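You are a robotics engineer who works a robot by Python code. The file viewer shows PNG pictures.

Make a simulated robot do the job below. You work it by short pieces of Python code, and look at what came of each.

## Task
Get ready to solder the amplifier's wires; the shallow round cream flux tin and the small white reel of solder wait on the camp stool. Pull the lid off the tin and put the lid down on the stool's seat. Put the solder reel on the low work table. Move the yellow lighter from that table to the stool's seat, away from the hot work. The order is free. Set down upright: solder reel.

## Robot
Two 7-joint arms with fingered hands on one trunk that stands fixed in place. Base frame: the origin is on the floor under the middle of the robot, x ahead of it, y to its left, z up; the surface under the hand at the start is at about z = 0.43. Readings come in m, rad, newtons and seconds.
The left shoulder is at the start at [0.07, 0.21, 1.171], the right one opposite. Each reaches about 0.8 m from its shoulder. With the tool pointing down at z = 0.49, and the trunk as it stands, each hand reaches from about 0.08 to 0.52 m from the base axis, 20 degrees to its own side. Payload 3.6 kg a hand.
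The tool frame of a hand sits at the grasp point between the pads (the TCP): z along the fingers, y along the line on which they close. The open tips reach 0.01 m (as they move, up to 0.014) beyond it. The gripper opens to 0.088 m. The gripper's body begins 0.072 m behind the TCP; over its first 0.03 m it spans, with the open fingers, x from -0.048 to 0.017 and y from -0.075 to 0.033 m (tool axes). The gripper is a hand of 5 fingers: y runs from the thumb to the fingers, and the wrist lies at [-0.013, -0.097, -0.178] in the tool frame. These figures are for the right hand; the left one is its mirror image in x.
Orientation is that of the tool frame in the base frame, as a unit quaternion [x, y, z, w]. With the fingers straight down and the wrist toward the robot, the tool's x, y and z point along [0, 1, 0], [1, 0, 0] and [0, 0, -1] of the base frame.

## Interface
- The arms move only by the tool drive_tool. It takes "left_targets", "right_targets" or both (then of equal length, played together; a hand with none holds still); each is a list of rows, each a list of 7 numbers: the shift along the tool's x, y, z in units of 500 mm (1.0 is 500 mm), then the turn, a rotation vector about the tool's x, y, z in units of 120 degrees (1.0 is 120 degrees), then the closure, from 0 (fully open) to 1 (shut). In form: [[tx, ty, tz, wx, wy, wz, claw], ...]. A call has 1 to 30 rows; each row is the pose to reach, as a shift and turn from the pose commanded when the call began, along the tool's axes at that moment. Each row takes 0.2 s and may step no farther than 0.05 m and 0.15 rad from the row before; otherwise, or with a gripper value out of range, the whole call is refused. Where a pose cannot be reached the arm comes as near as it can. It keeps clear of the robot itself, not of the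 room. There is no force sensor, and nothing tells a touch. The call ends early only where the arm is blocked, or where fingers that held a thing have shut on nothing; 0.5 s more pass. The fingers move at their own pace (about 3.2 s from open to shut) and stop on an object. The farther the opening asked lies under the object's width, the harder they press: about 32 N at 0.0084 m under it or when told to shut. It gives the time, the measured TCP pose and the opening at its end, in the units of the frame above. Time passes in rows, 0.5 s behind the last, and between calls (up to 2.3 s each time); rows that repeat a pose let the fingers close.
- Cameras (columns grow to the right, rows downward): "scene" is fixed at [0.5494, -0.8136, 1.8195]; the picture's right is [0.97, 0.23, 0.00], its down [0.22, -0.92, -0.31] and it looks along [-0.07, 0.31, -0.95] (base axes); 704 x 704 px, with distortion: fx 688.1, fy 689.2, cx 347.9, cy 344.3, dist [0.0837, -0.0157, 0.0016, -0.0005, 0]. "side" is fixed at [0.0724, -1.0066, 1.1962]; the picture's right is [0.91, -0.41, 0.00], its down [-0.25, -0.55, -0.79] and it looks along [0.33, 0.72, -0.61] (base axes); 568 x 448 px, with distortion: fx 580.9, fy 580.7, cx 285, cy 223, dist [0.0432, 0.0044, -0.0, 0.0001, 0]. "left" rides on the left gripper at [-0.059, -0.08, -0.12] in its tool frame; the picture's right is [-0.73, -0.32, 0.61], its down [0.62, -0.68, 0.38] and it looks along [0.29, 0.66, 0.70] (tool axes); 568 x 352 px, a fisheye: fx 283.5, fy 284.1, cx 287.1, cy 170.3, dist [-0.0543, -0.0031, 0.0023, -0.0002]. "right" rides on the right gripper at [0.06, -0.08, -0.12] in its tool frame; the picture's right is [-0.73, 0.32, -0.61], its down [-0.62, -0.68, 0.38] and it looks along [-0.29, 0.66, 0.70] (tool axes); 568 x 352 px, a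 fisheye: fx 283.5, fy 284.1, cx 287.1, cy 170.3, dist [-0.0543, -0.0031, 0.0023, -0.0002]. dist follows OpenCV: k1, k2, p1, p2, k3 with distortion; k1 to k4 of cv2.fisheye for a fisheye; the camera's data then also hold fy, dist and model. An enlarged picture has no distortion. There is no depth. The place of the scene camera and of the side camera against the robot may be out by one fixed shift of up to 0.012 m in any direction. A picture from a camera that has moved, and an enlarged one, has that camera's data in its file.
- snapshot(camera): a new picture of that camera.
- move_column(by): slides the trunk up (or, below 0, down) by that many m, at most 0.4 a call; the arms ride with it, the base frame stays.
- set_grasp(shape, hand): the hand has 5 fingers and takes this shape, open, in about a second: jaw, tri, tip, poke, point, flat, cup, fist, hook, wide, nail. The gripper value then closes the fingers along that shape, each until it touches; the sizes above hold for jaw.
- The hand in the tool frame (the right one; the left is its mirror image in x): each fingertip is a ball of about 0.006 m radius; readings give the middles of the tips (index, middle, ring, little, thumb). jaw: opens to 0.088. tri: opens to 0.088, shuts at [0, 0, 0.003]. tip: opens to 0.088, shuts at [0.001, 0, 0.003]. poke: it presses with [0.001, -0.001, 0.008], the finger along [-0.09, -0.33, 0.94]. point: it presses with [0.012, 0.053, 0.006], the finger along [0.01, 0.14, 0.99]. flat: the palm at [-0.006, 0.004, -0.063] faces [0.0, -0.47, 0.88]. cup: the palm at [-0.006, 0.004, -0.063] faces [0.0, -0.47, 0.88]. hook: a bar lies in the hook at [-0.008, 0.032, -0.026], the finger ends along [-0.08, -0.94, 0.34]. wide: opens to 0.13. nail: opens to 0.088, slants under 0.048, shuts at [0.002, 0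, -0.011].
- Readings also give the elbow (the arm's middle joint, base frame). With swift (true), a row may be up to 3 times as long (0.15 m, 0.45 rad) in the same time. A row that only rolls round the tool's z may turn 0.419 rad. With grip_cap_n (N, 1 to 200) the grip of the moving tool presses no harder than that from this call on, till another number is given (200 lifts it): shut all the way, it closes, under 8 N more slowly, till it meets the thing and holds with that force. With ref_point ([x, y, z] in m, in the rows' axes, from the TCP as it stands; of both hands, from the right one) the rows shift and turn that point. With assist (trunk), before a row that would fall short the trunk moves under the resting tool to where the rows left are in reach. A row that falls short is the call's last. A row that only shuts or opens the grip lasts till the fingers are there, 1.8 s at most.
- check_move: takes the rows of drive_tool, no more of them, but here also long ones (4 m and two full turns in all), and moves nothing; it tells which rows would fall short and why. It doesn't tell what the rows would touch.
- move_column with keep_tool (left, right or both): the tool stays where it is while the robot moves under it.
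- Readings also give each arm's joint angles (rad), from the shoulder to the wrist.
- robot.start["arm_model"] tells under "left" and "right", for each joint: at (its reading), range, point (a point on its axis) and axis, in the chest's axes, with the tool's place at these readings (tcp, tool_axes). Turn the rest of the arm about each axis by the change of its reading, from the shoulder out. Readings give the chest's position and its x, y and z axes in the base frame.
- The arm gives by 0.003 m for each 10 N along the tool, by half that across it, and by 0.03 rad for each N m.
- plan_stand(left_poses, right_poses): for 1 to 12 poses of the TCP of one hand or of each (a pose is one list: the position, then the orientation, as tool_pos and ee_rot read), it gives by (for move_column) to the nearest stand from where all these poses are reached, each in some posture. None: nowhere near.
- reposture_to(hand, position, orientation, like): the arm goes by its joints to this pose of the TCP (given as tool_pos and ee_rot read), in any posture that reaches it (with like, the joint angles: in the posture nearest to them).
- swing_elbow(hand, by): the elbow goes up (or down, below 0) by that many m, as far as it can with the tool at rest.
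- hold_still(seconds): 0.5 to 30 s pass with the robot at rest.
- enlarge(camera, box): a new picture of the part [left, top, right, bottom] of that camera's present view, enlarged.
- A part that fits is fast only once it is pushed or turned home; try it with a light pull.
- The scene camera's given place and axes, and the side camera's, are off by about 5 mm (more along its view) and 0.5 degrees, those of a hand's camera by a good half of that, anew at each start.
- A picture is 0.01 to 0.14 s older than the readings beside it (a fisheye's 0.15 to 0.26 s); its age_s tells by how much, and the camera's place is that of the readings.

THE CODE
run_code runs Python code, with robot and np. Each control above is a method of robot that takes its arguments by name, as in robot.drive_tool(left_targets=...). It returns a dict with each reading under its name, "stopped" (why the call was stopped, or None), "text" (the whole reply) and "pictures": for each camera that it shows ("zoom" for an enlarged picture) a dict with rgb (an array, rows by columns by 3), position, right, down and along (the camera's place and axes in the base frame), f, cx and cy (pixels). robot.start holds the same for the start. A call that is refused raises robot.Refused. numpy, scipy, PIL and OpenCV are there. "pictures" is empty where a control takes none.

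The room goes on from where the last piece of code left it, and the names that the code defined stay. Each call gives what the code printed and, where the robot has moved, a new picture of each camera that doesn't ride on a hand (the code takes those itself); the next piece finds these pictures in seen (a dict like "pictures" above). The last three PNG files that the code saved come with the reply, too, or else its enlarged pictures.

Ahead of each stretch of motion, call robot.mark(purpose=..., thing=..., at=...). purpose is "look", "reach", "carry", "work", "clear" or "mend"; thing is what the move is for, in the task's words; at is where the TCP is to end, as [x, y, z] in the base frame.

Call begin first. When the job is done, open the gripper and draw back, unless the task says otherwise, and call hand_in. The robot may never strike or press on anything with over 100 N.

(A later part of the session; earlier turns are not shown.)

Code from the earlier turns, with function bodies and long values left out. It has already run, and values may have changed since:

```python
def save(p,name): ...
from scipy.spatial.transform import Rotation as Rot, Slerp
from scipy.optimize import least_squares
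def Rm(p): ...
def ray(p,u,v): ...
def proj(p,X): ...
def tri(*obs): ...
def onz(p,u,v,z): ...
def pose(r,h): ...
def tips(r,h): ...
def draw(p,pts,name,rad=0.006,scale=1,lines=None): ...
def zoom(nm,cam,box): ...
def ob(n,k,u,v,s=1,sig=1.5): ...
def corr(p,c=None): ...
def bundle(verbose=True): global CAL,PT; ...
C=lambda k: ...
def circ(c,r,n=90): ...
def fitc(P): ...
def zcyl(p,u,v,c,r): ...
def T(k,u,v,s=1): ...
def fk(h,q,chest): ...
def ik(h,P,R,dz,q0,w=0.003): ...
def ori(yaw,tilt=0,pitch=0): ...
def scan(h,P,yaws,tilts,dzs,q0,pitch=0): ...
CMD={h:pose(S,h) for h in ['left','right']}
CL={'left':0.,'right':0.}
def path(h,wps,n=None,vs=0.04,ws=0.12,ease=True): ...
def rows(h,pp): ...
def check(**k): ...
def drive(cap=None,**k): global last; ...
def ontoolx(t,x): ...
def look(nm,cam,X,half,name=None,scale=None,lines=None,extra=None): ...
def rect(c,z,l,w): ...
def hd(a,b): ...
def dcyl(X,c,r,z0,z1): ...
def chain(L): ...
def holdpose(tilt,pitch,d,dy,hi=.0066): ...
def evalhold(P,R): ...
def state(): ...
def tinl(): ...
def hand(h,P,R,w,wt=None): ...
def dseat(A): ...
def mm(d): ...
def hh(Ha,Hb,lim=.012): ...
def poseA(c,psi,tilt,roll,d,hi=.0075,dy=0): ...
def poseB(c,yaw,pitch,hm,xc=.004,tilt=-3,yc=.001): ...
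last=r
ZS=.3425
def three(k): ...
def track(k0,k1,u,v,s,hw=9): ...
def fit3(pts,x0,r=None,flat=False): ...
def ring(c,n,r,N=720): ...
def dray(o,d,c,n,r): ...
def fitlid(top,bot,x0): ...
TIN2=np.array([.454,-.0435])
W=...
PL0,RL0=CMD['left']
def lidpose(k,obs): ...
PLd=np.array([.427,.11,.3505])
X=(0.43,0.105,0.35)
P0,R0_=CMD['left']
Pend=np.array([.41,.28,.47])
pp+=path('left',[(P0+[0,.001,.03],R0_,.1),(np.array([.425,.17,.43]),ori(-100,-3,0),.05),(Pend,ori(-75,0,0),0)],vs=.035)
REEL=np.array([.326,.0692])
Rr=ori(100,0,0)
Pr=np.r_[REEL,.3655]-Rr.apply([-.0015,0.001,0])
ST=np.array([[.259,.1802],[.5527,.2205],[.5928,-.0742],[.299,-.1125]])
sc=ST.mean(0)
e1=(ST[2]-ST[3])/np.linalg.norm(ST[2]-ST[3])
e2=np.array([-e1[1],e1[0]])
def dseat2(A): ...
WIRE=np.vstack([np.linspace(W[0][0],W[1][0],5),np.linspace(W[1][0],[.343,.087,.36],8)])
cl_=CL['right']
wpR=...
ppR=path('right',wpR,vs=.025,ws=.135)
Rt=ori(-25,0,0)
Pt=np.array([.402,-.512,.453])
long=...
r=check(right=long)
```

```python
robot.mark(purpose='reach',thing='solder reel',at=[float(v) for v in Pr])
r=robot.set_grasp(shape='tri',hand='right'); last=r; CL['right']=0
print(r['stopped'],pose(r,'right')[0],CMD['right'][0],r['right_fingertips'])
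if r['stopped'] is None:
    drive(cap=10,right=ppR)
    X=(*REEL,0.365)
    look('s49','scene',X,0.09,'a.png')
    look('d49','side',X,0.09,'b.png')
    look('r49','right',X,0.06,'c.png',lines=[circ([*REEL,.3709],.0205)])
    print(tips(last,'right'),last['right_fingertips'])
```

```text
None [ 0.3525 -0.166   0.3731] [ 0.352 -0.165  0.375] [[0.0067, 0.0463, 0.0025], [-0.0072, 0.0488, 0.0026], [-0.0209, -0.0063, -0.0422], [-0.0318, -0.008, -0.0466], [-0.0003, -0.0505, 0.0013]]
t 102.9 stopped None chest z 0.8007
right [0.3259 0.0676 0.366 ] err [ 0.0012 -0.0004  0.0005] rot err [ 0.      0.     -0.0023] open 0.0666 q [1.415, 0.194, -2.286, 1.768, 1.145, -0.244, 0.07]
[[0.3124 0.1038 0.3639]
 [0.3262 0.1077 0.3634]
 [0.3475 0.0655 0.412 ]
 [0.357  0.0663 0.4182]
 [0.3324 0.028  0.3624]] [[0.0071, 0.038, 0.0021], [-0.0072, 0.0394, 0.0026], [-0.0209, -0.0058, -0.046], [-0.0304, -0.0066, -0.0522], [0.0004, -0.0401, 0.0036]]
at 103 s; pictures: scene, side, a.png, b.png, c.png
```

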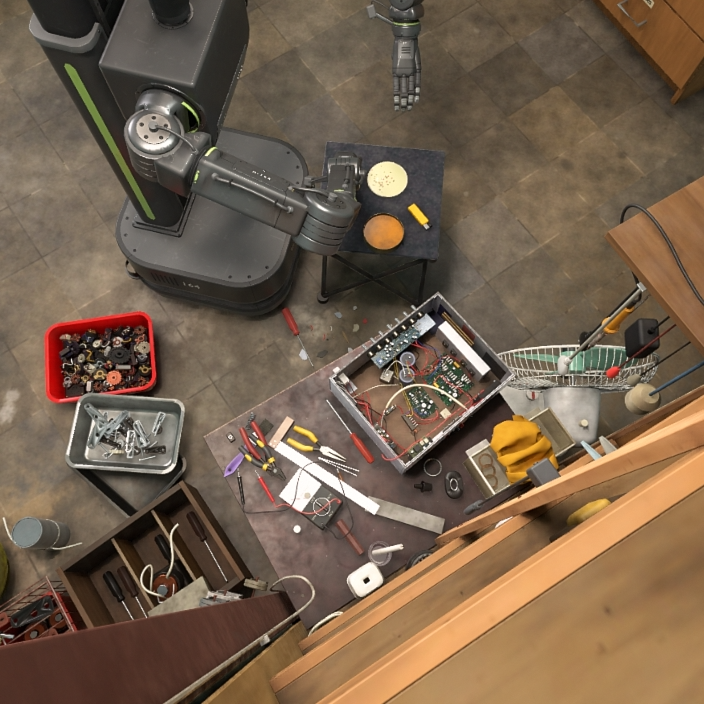

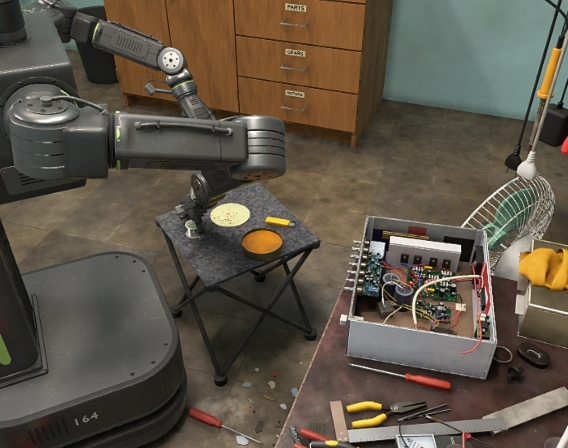

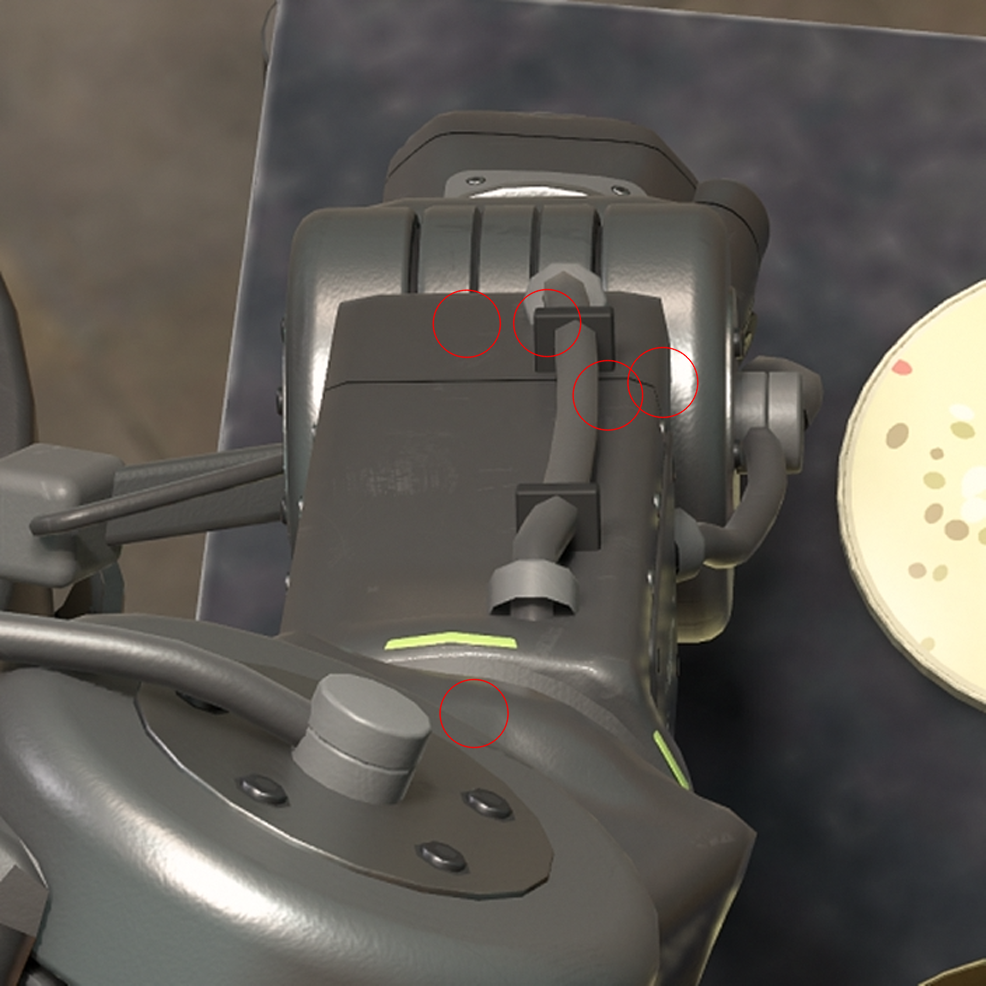

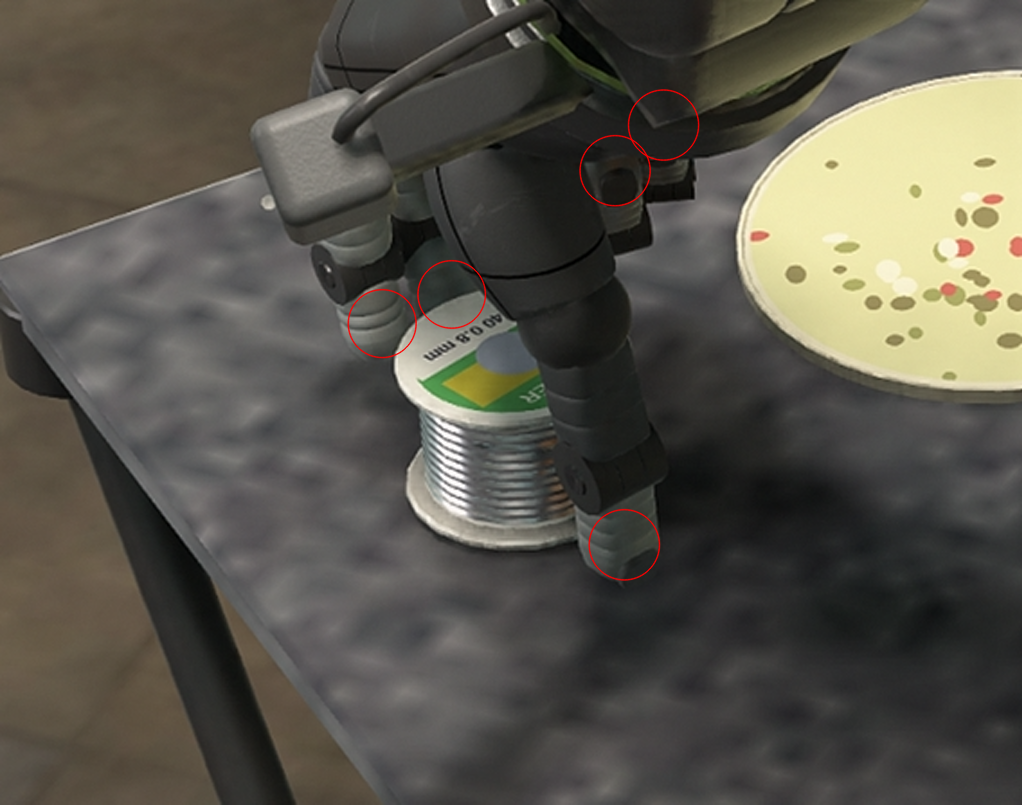

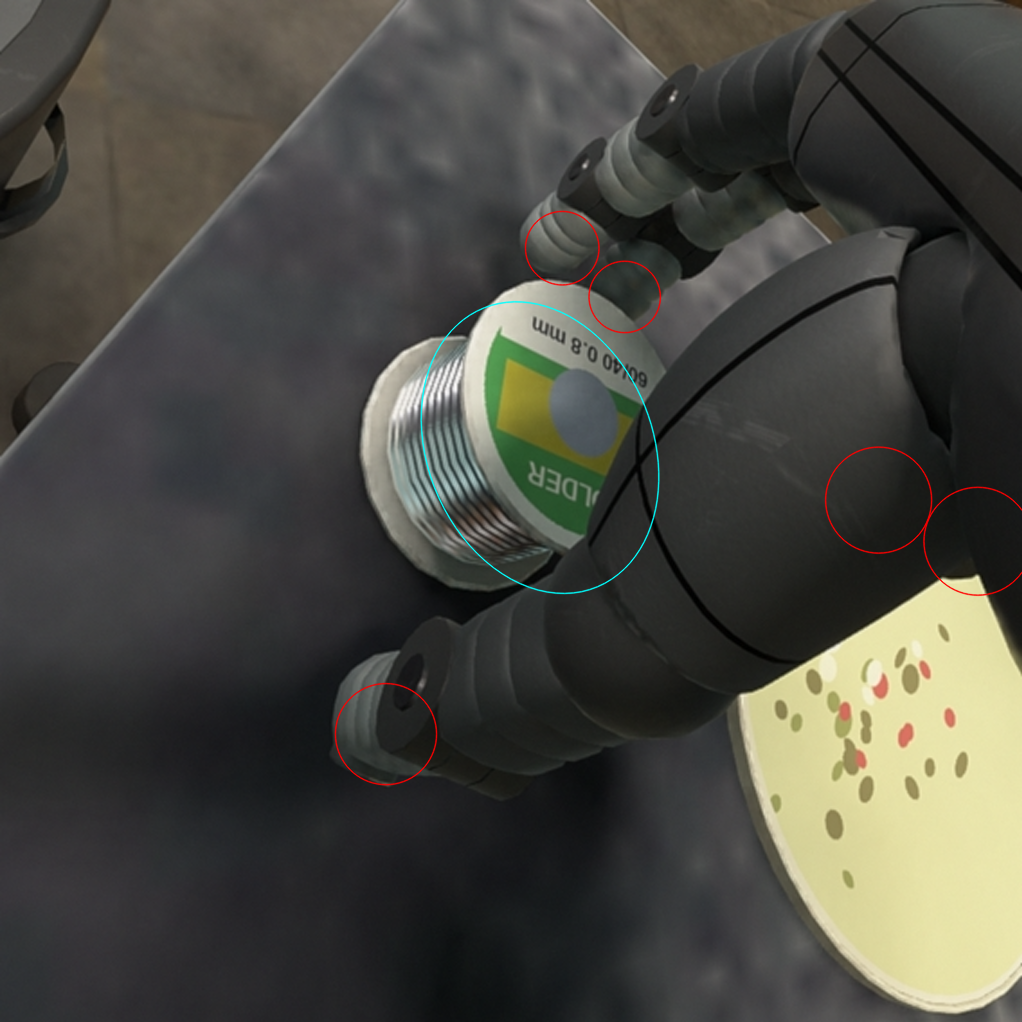

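```python
L=[circ([*REEL,.3709],.0205),circ([*REEL,ZS+.001],.0205),WIRE]
draw(C('d49'),[],'a.png',scale=1.8,lines=L); draw(C('r49'),[],'b.png',scale=1.8,lines=L+[circ([.4305,.105,.347],.0494),np.c_[ST[[3,0,1]],[ZS]*3]])
print(tri(T('d49',512,352,1.8),T('r49',584,412,1.8)))
print('lid spots',tri(T('s49',897,435,1.4),T('d49',796,274,1.8)),tri(T('s49',897,435,1.4),T('d49',796,274,1.8),T('s48',429,343,1.4)))
Xs,e=tri(T('s48',481,436,1.4),T('d48',489,376,1.8)); print(Xs,e,(proj(C('r49'),Xs)+.5)*1.8)
Xs,e=tri(T('s48',526,358,1.4),T('d48',478,317,1.8)); print(Xs,e,(proj(C('r49'),Xs)+.5)*1.8)
look('d50','side',(.335,.075,.385),0.05,'c.png',lines=L)
```

```text
(array([0.329 , 0.0787, 0.3695]), [0.0001, 0.0001])
lid spots (array([0.3904, 0.1109, 0.3457]), [0.0001, 0.0001]) (array([0.3904, 0.1108, 0.3457]), [0.0001, 0.0, 0.0001])
[0.4188 0.0757 0.3457] [0.0, 0.0] [[831.4156 829.157 ]]
[0.4279 0.1131 0.3457] [0.0, 0.0] [[909.3403 683.759 ]]
at 103 s; pictures: a.png, b.png, c.png
```

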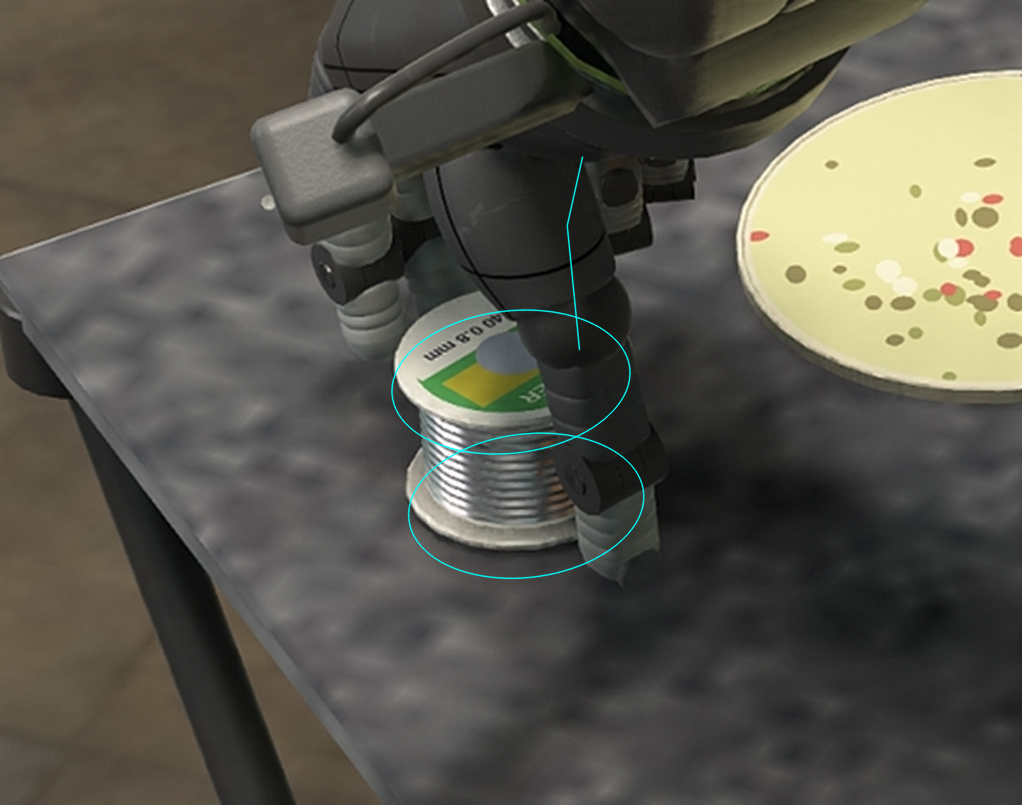

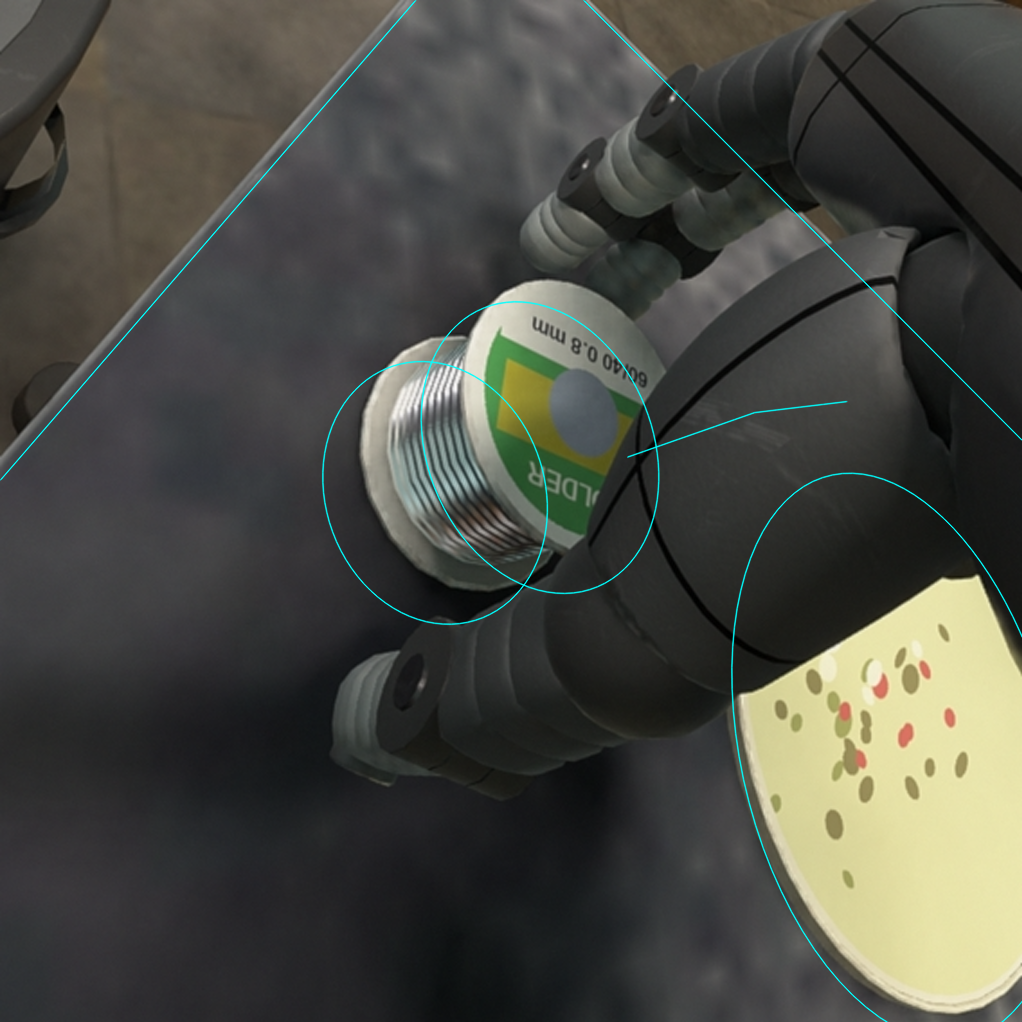

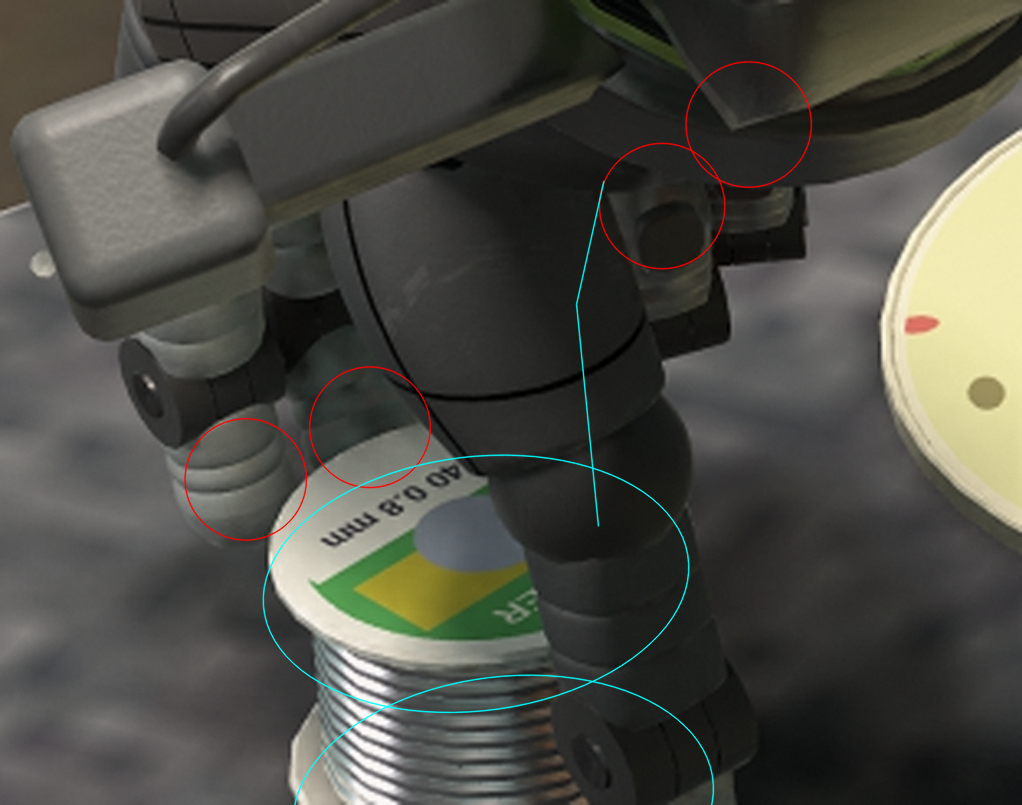

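```python
look('l50','left',(.337,.08,.385),0.055,'a.png')
print(last['right_fingertips'])
```

```text
[[0.0071, 0.038, 0.0021], [-0.0072, 0.0394, 0.0026], [-0.0209, -0.0058, -0.046], [-0.0304, -0.0066, -0.0522], [0.0004, -0.0401, 0.0036]]
at 103 s; pictures: a.png
```

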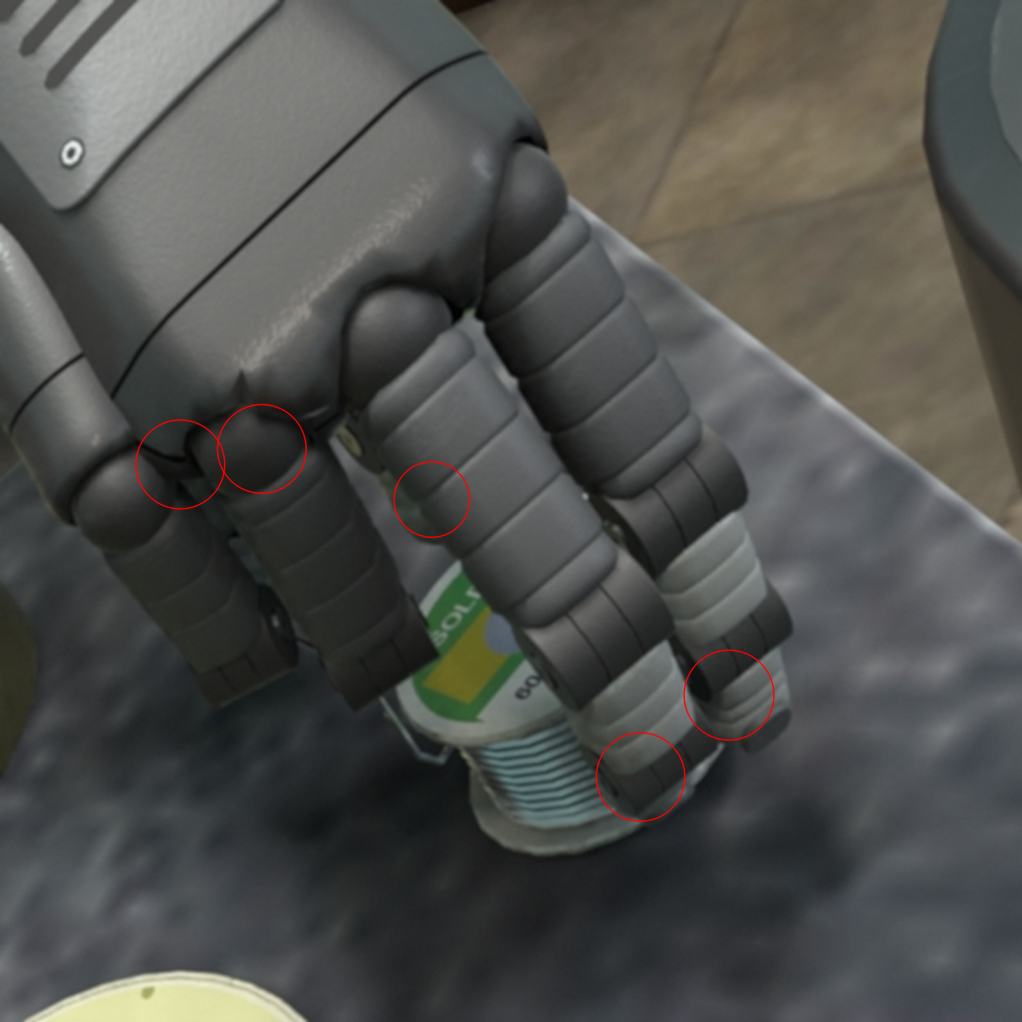

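```python
RC0=np.array([.326,.0692,.3709])
LB={n:onz(*T('s43',*uv,1.4),.3709)-RC0 for n,uv in dict(A=(412,528),B=(542,464),C=(566,504),D=(436,569),h1=(395,516),h2=(536,443),o=(481,506)).items()}
def reelpose(obs,x0=None):
    def f(x): return np.concatenate([proj(C(k),x[:3]+Rot.from_rotvec(x[3:]).apply(LB[n]))[0]-T(k,*uv,1.4 if k[0]=='s' else 1.8)[1:] for k,d in obs.items() for n,uv in d.items()])
    s=least_squares(f,x0 if x0 is not None else [*RC0,0,0,0]); R=Rot.from_rotvec(s.x[3:]); PR,RR=pose(last,'right')
    print('top',s.x[:3],'up',R.apply([0,0,1]),'yaw',np.degrees(s.x[5]).round(1),'tool',RR.inv().apply(s.x[:3]-PR),'res',abs(s.fun).max().round(1)); return s.x
oR={'r49':dict(A=(507,358),D=(498,428),C=(603,474),B=(632,418),h1=(501,327),o=(584,412))}
x=reelpose(oR)
x=reelpose({**oR,'d49':dict(A=(440,386),D=(473,406),h1=(417,379)),'l50':dict(B=(470,702),C=(426,684),h2=(490,723))})
Wn=x[:3]+Rot.from_rotvec(x[3:]).apply(WIRE-RC0); PR,RR=pose(last,'right'); print(RR.inv().apply(Wn[[0,4,8]]-PR))
CURL=np.vstack([np.linspace(a,b,8) for L_ in ([[-.024,.024,-.068,.008],[-.022,.021,-.030,.007],[-.021,-.001,-.031,.006],[-.0209,-.0058,-.046,.006]],[[-.04,.018,-.068,.007],[-.038,.017,-.038,.006],[-.033,-.001,-.039,.0055],[-.0304,-.0066,-.0522,.005]]) for a,b in zip(L_,L_[1:])])
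draw(C('l50'),PR+RR.apply(CURL[[7,15,31,39],:3]),'a.png',scale=1.8,lines=[Wn])
for tl in (0,-10,-15,-20):
    R=ori(100,tl); P=np.r_[x[:2],.366]-R.apply([0,.001,.002])*[1,1,0] if tl else PR
    print(tl,P,(np.linalg.norm((P+R.apply(CURL[:,:3]))[:,None]-Wn,axis=2)-CURL[:,3:]).min())
```

```text
top [0.3286 0.0825 0.3631] up [ 0.336  -0.0831  0.9382] yaw -11.5 tool [-0.0052  0.0142  0.0029] res 8.8
top [0.3268 0.0751 0.3716] up [ 0.1891 -0.0143  0.9819] yaw -16.0 tool [-0.0022  0.0073 -0.0056] res 16.8
[[-0.0348  0.0133 -0.0296]
 [-0.0277  0.0141 -0.0185]
 [-0.0256  0.0151 -0.0067]]
0 [0.3259 0.0676 0.366 ] 0.0030873396571722937
-10 [0.3266 0.0741 0.366 ] 0.009534779611087604
-15 [0.3265 0.074  0.366 ] 0.013198437585352017
-20 [0.3263 0.074  0.366 ] 0.016998126550162113
at 103 s; pictures: a.png
```

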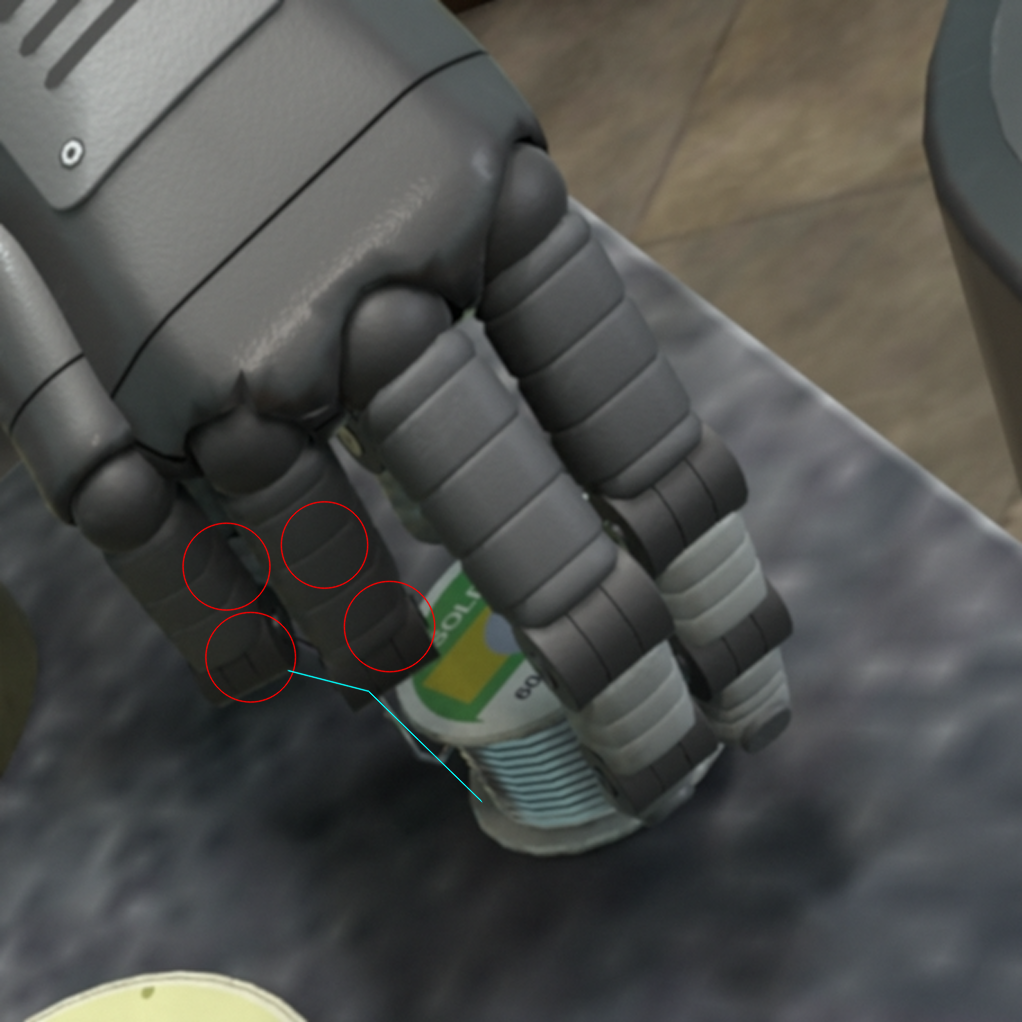

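```python
oR={'r49':dict(A=(507,358),D=(498,428),h1=(501,327),o=(584,412))}
x=reelpose({**oR,'d49':dict(A=(440,386),D=(473,406),h1=(417,379)),'l50':dict(B=(470,702),C=(426,684),h2=(490,723))})
tpR=[T('r49',u,v,1.8) for u,v in [(662,362),(620,310),(560,280),(500,296),(468,345),(465,410),(490,480),(530,530),(562,552)]]
btR=[T('r49',u,v,1.8) for u,v in [(440,337),(400,355),(370,395),(361,450),(375,505),(410,555),(450,585),(490,590)]]
print(fit3(tpR,[.328,.077,.37,0,0,.02],r=.0205,flat=True)); print(fit3(btR,[.328,.077,.344,0,0,.02],r=.0205,flat=True))
print(fitc([onz(*o,.3705) for o in tpR]),fitc([onz(*o,.343) for o in btR]))
tpD=[T('d49',u,v,1.8) for u,v in [(475,291),(425,313),(394,358),(410,398),(455,422),(520,426)]]; btD=[T('d49',u,v,1.8) for u,v in [(420,452),(405,490),(425,525),(470,546),(520,550),(570,540)]]
print(fitc([onz(*o,.3705) for o in tpD]),fitc([onz(*o,.343) for o in btD]))
```

```text
top [0.3279 0.0766 0.3718] up [-0.0036  0.0381  0.9993] yaw -17.2 tool [-0.0035  0.0085 -0.0058] res 2.0
((array([0.3281, 0.0772, 0.3707]), array([0., 0., 1.]), 0.0205), np.float64(0.0003012421371890728), np.float64(0.00016801091538853977))
((array([0.3272, 0.0762, 0.3455]), array([0., 0., 1.]), 0.0205), np.float64(0.000258201308698143), np.float64(0.00014719049326169674))
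(array([0.3282, 0.0774, 0.0205]), np.float64(0.0003042465681819956)) (array([0.328 , 0.0779, 0.0209]), np.float64(0.00026266645800035807))
(array([0.3288, 0.0768, 0.0207]), np.float64(0.00016653342380959502)) (array([0.328 , 0.0774, 0.0206]), np.float64(9.479283445263179e-05))
at 103 s; pictures: none, as the robot has not moved
```

```python
REEL=np.array([.3283,.0772]); Rr=ori(100,-15,0); Pr=np.r_[REEL,.365]-Rr.apply([0,.001,.003])*[1,1,0]-[.0005,-.0003,0]; print(Pr)
P0,R0_=CMD['right']; sl=Slerp([0,1],Rot.concatenate([R0_,Rr]))
pp=[(P0+b*(Pr-P0),sl(a),c) for a,b,c in [(.3,.1,.25),(.7,.5,.28),(1,1,.36)]]+[(Pr,Rr,.8)]
r=check(right=pp)
if 'every row is in reach' in r['text']:
    robot.mark(purpose='reach',thing='solder reel',at=[float(v) for v in Pr])
    drive(cap=10,right=pp)
    X=(*REEL,0.367)
    L=[circ([*REEL,.3707],.0205),circ([*REEL,.343],.0205)]
    look('l51','left',(.337,.08,.38),0.055,'a.png',lines=L)
    look('d51','side',X,0.06,'b.png',lines=L)
    look('r51','right',X,0.05,'c.png',lines=L)
    print(tips(last,'right'),last['right_fingertips'])
```

```text
[0.3272 0.0764 0.365 ]
every row is in reach
right fingertips at the last pose, as now bent (base frame): [[0.315, 0.112, 0.359], [0.328, 0.115, 0.363], [0.337, 0.071, 0.414], [0.344, 0.072, 0.422], [0.335, 0.036, 0.361]]
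t 105.4 stopped None chest z 0.8007
right [0.3274 0.0755 0.364 ] err [ 0.0002 -0.0009 -0.001 ] rot err [-0.0029 -0.0024  0.0029] open 0.0282 q [1.154, 0.339, -2.037, 1.883, 0.527, -0.559, 0.229]
[[0.3178 0.0946 0.3596]
 [0.3308 0.098  0.3624]
 [0.3353 0.0709 0.4185]
 [0.3432 0.0727 0.4257]
 [0.3312 0.0569 0.3623]] [[0.007, 0.0205, 0.0026], [-0.0067, 0.0215, 0.0034], [-0.0209, -0.0061, -0.0508], [-0.0306, -0.0057, -0.0556], [0.0, -0.019, 0.0018]]
at 105 s; pictures: scene, side, a.png, b.png, c.png
```

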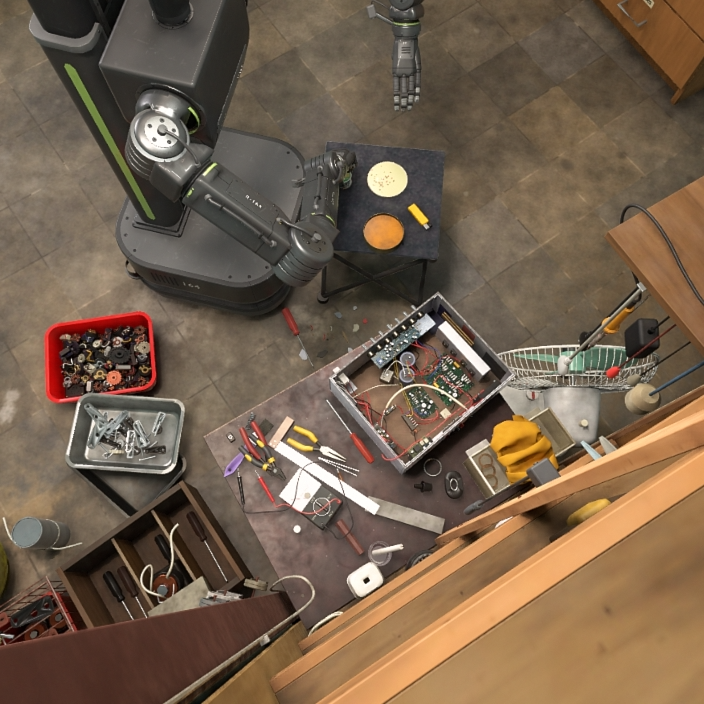

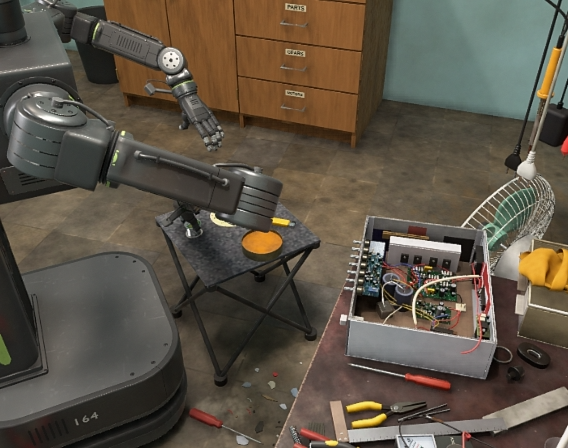

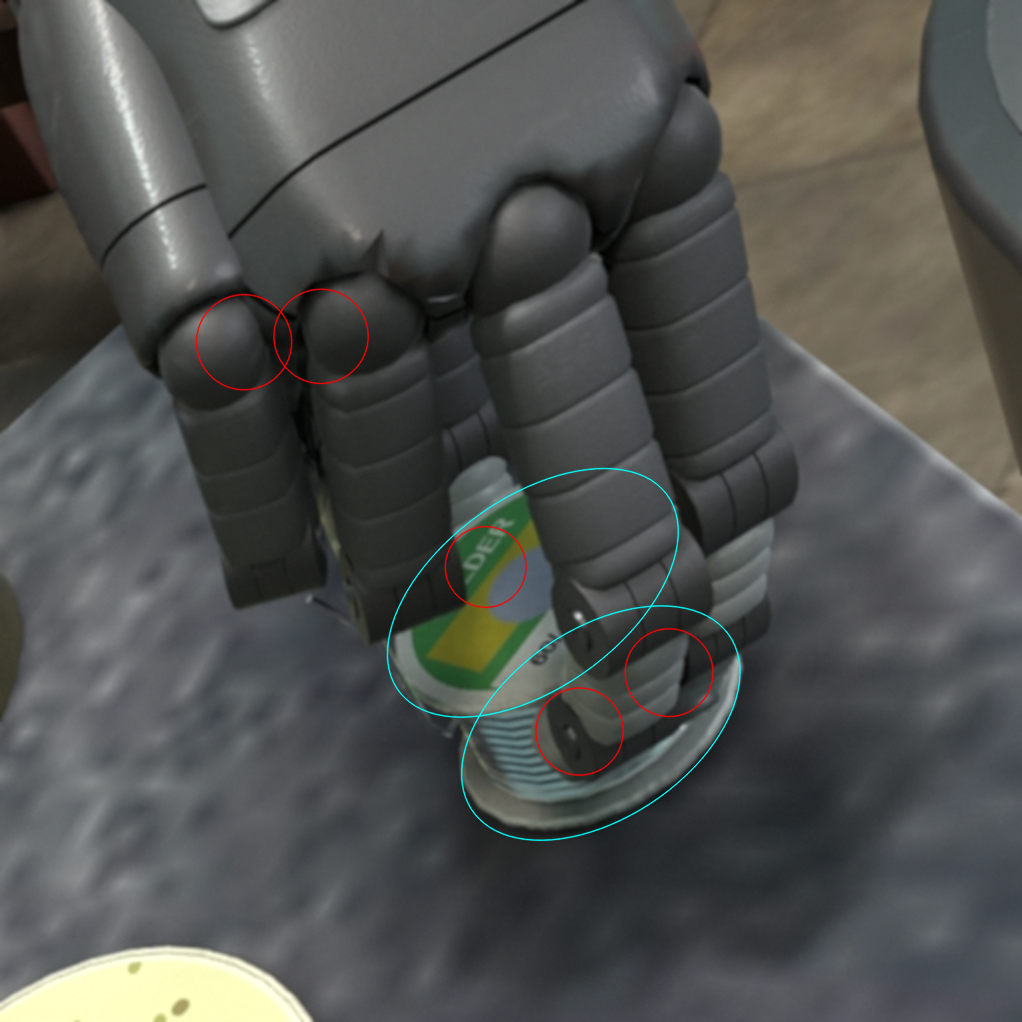

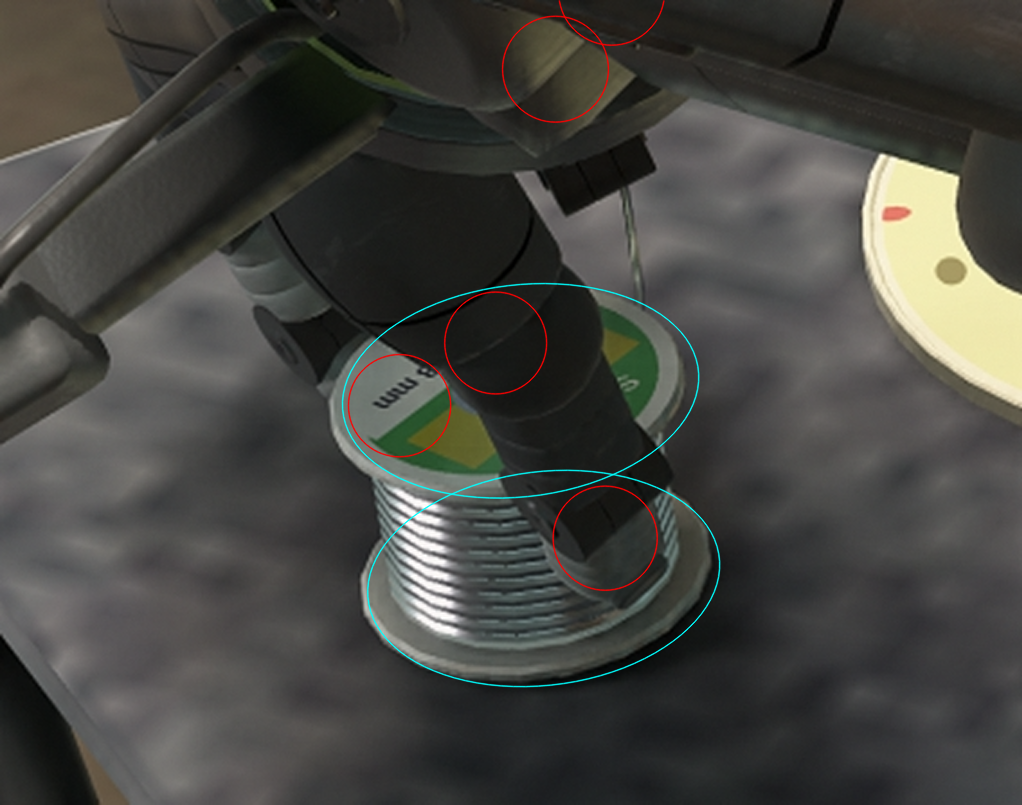

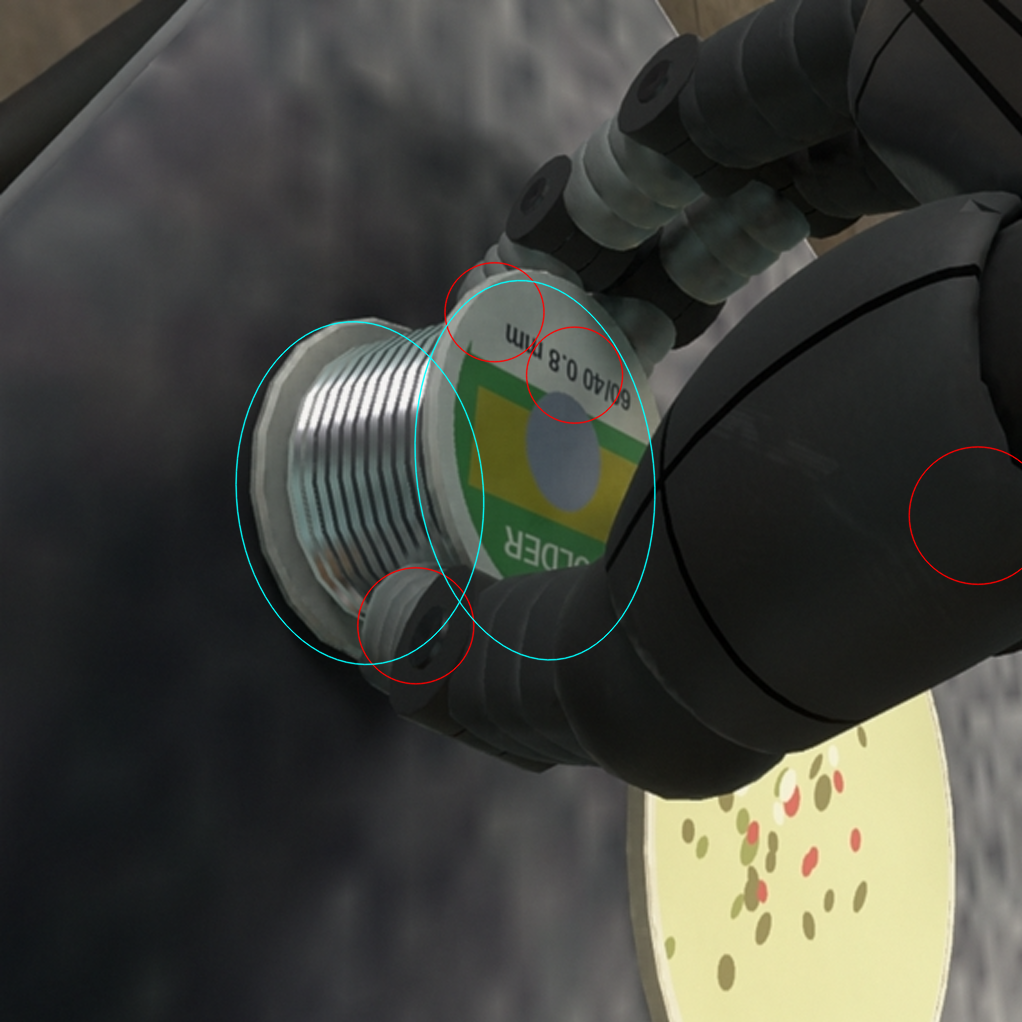

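```python
print(tri(T('s44',627,543,1.4),T('d44',631,524,1.8)),tri(T('s44',484,545,1.4),T('d44',507,616,1.8)),tri(T('s44',641,349,1.4),T('d44',483,358,1.8)))
print('amp top corner',tri(T('s44',637,268,1.4),T('d44',502,120,1.8)),'button',tri(T('s44',662,218,1.4),T('d44',451,124,1.8)))
print('stock',tri(T('s44',398,558,1.4),T('d44',453,654,1.8)))
AC=np.array([.434,-.465]); a1=np.array([.80,-.60]); a2=np.array([.60,.80])
def damp(A):
    q=np.c_[(A[:,:2]-AC)@a1-.103,(A[:,:2]-AC)@a2-.155,A[:,2]-.476]; d=abs(q)-[.123,.155,.046]
    return np.linalg.norm(np.maximum(d,0),axis=1)+np.minimum(d.max(1),0)-A[:,3]
Rt=ori(-28,-15,0); SPOT=np.array([.399,-.516]); P0=CMD['right'][0]
Pt=np.r_[SPOT,.430+(P0[2]-ZS)]
wp=[(P0+[0,-.004,.035],Rr,.8),(np.array([.335,-.03,.455]),ori(78,-15),.8),(np.array([.345,-.22,.495]),ori(36,-15),.8),(np.array([.335,-.41,.505]),ori(-6,-15),.8),(np.array([.375,-.498,.497]),ori(-25,-15),.8),(Pt+[0,0,.022],Rt,.8),(Pt+[0,0,.006],Rt,.8)]
ppC=path('right',wp,vs=.04,ws=.13)
for p,R,c in ppC:
    H=hand('right',p,R,.024); A=np.vstack(list(H.values())+[[[*(p-[0,0,.008]),.025]]])
    print(p,'amp %.0f tin %.0f'%(1000*damp(A).min(),1000*(dcyl(A[:,:3],TIN2,.048,ZS,.367)-A[:,3]).min()))
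print({n:round(damp(A).min()*1000) for n,A in hand('right',Pt,Rt,.037).items()})
print(len(ppC)); r=check(right=ppC)
```

```text
(array([ 0.4416, -0.5236,  0.4306]), [0.0, 0.0]) (array([ 0.4001, -0.5346,  0.4309]), [0.0002, 0.0002]) (array([ 0.4316, -0.4656,  0.4351]), [0.0003, 0.0003])
amp top corner (array([ 0.4322, -0.4639,  0.521 ]), [0.0, 0.0]) button (array([ 0.4329, -0.4404,  0.4963]), [0.0004, 0.0004])
stock (array([ 0.3776, -0.5471,  0.4444]), [0.0001, 0.0001])
[0.3272 0.0756 0.3808] amp 292 tin 101
[0.3273 0.0705 0.4049] amp 294 tin 101
[0.329  0.0471 0.4256] amp 294 tin 93
[0.332  0.0104 0.4418] amp 285 tin 83
[ 0.3348 -0.0263  0.4538] amp 277 tin 82
[ 0.3368 -0.0567  0.4631] amp 272 tin 87
[ 0.3389 -0.0867  0.4714] amp 251 tin 97
[ 0.341  -0.1166  0.4787] amp 229 tin 110
[ 0.3428 -0.1464  0.4849] amp 206 tin 126
[ 0.3441 -0.1762  0.4899] amp 185 tin 144
[ 0.3449 -0.206   0.4937] amp 165 tin 164
[ 0.3448 -0.2359  0.4963] amp 145 tin 186
[ 0.3435 -0.2657  0.4987] amp 127 tin 210
[ 0.3415 -0.2955  0.5008] amp 111 tin 235
[ 0.3392 -0.3253  0.5026] amp 95 tin 261
[ 0.337  -0.3552  0.5039] amp 79 tin 288
[ 0.3355 -0.3852  0.5048] amp 64 tin 314
[ 0.3353 -0.4155  0.505 ] amp 48 tin 341
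[ 0.3446 -0.4488  0.5037] amp 31 tin 364
[ 0.362  -0.4806  0.5004] amp 30 tin 368
[ 0.3827 -0.5049  0.4933] amp 34 tin 369
[ 0.399 -0.516  0.473] amp 27 tin 360
[ 0.399  -0.516   0.4585] amp 23 tin 352
{'index': 25, 'middle': 41, 'ring': 56, 'little': 73, 'thumb': 26, 'palm': 23, 'wrist': 56, 'cam': 71}
23
right hand would fall short: row 9, 10, 11, 12, 13, 14, 15, 16, 17, 18, 19 (row 9: joint 4 at its end (1 is at the shoulder); short by 0.021 m and 0.07 rad; another posture of the arm reaches the last pose; with assist the robot looks for a place from which the rows are in reach)
right fingertips at the last pose, as now bent (base frame): [[0.42, -0.521, 0.453], [0.414, -0.533, 0.457], [0.39, -0.52, 0.513], [0.386, -0.526, 0.52], [0.382, -0.508, 0.456]]
at 105 s; pictures: scene, side
```

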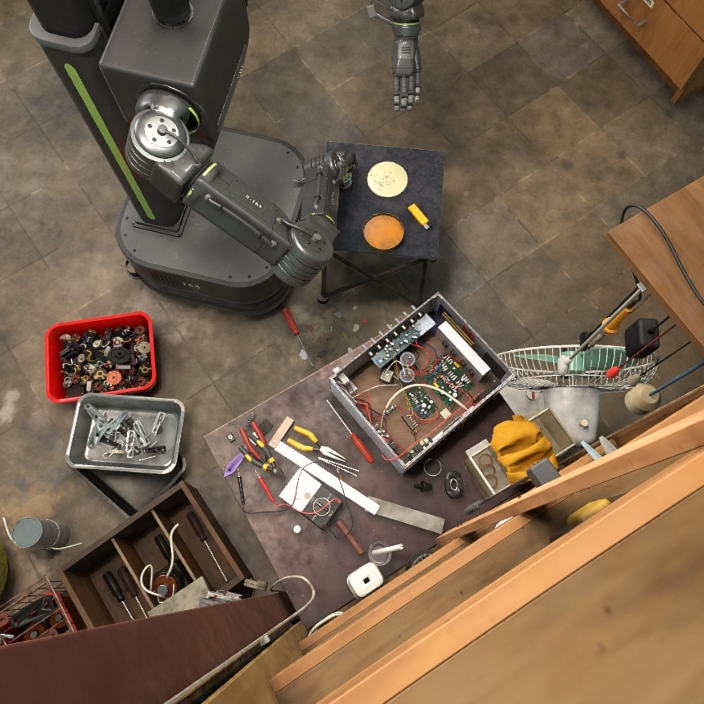

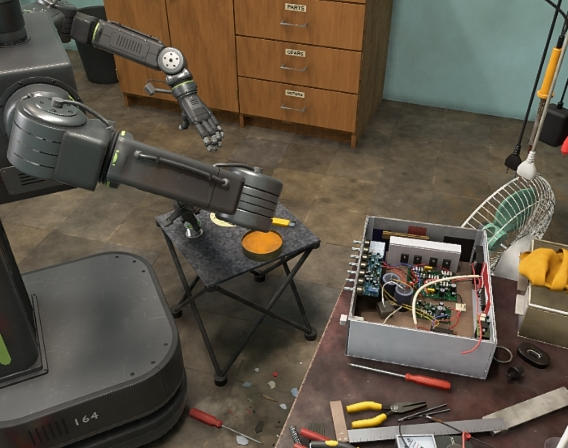

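```python
ZT=.4307; Pt=np.r_[SPOT,ZT+(P0[2]-ZS)]
wp=[(np.array([.348,-.06,.495]),ori(72,-15),.8),(np.array([.355,-.23,.503]),ori(35,-15),.8),(np.array([.335,-.41,.505]),ori(-6,-15),.8),(np.array([.373,-.50,.497]),ori(-25,-15),.8),(Pt+[0,0,.022],Rt,.8),(Pt+[0,0,.006],Rt,.8)]
q=np.array(last['right_joint angles']); ok=True
for p,R,c in wp:
    q,e,el=ik('right',p,R,-.25,q); print(q.round(2),round(e,4)); ok&=e<.002 and q[3]<2.4
if ok:
    robot.mark(purpose='carry',thing='solder reel',at=[float(v) for v in Pt])
    z0=last['chest position'][2]
    r=robot.move_column(by=.12); last=r; print(r['stopped'],r['chest position'],r['right_opening'],pose(r,'right')[0])
    for h in CMD: CMD[h]=(CMD[h][0]+[0,0,.12],CMD[h][1])
    print(CMD['right'][0])
    look('r52','right',CMD['right'][0],0.05,'a.png')
    look('l52','left',CMD['right'][0],0.055,'b.png')
    ppC=path('right',wp,vs=.04,ws=.13)
    print([round(1000*damp(np.vstack(list(hand('right',p,R,.024).values())+[[[*(p-[0,0,.008]),.025]]])).min()) for p,R,c in ppC])
    r=check(right=ppC)
```

```text
[ 0.51  0.81 -1.34  2.14  0.36 -0.84  0.08] 0.0
[ 0.19  1.19 -1.04  2.25  0.06 -0.85  0.71] 0.0
[ 0.07  1.51 -1.01  2.16 -0.02 -0.91  1.48] 0.0
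[ 0.24  1.46 -1.03  1.87  0.25 -0.89  1.47] 0.0
[ 0.37  1.35 -1.11  1.69  0.3  -0.87  1.41] 0.0
[ 0.33  1.31 -1.07  1.64  0.27 -0.85  1.41] 0.0
None [0.0021, -0.0002, 0.9202] 0.0286 [0.3259 0.0765 0.4834]
[0.3272 0.0764 0.485 ]
[312, 303, 293, 283, 265, 241, 217, 195, 174, 153, 134, 118, 103, 90, 77, 63, 48, 32, 33, 36, 27, 23]
every row is in reach
right fingertips at the last pose, as now bent (base frame): [[0.42, -0.522, 0.453], [0.413, -0.534, 0.458], [0.392, -0.521, 0.517], [0.388, -0.528, 0.524], [0.382, -0.508, 0.456]]
at 107 s; pictures: scene, side, a.png, b.png
```

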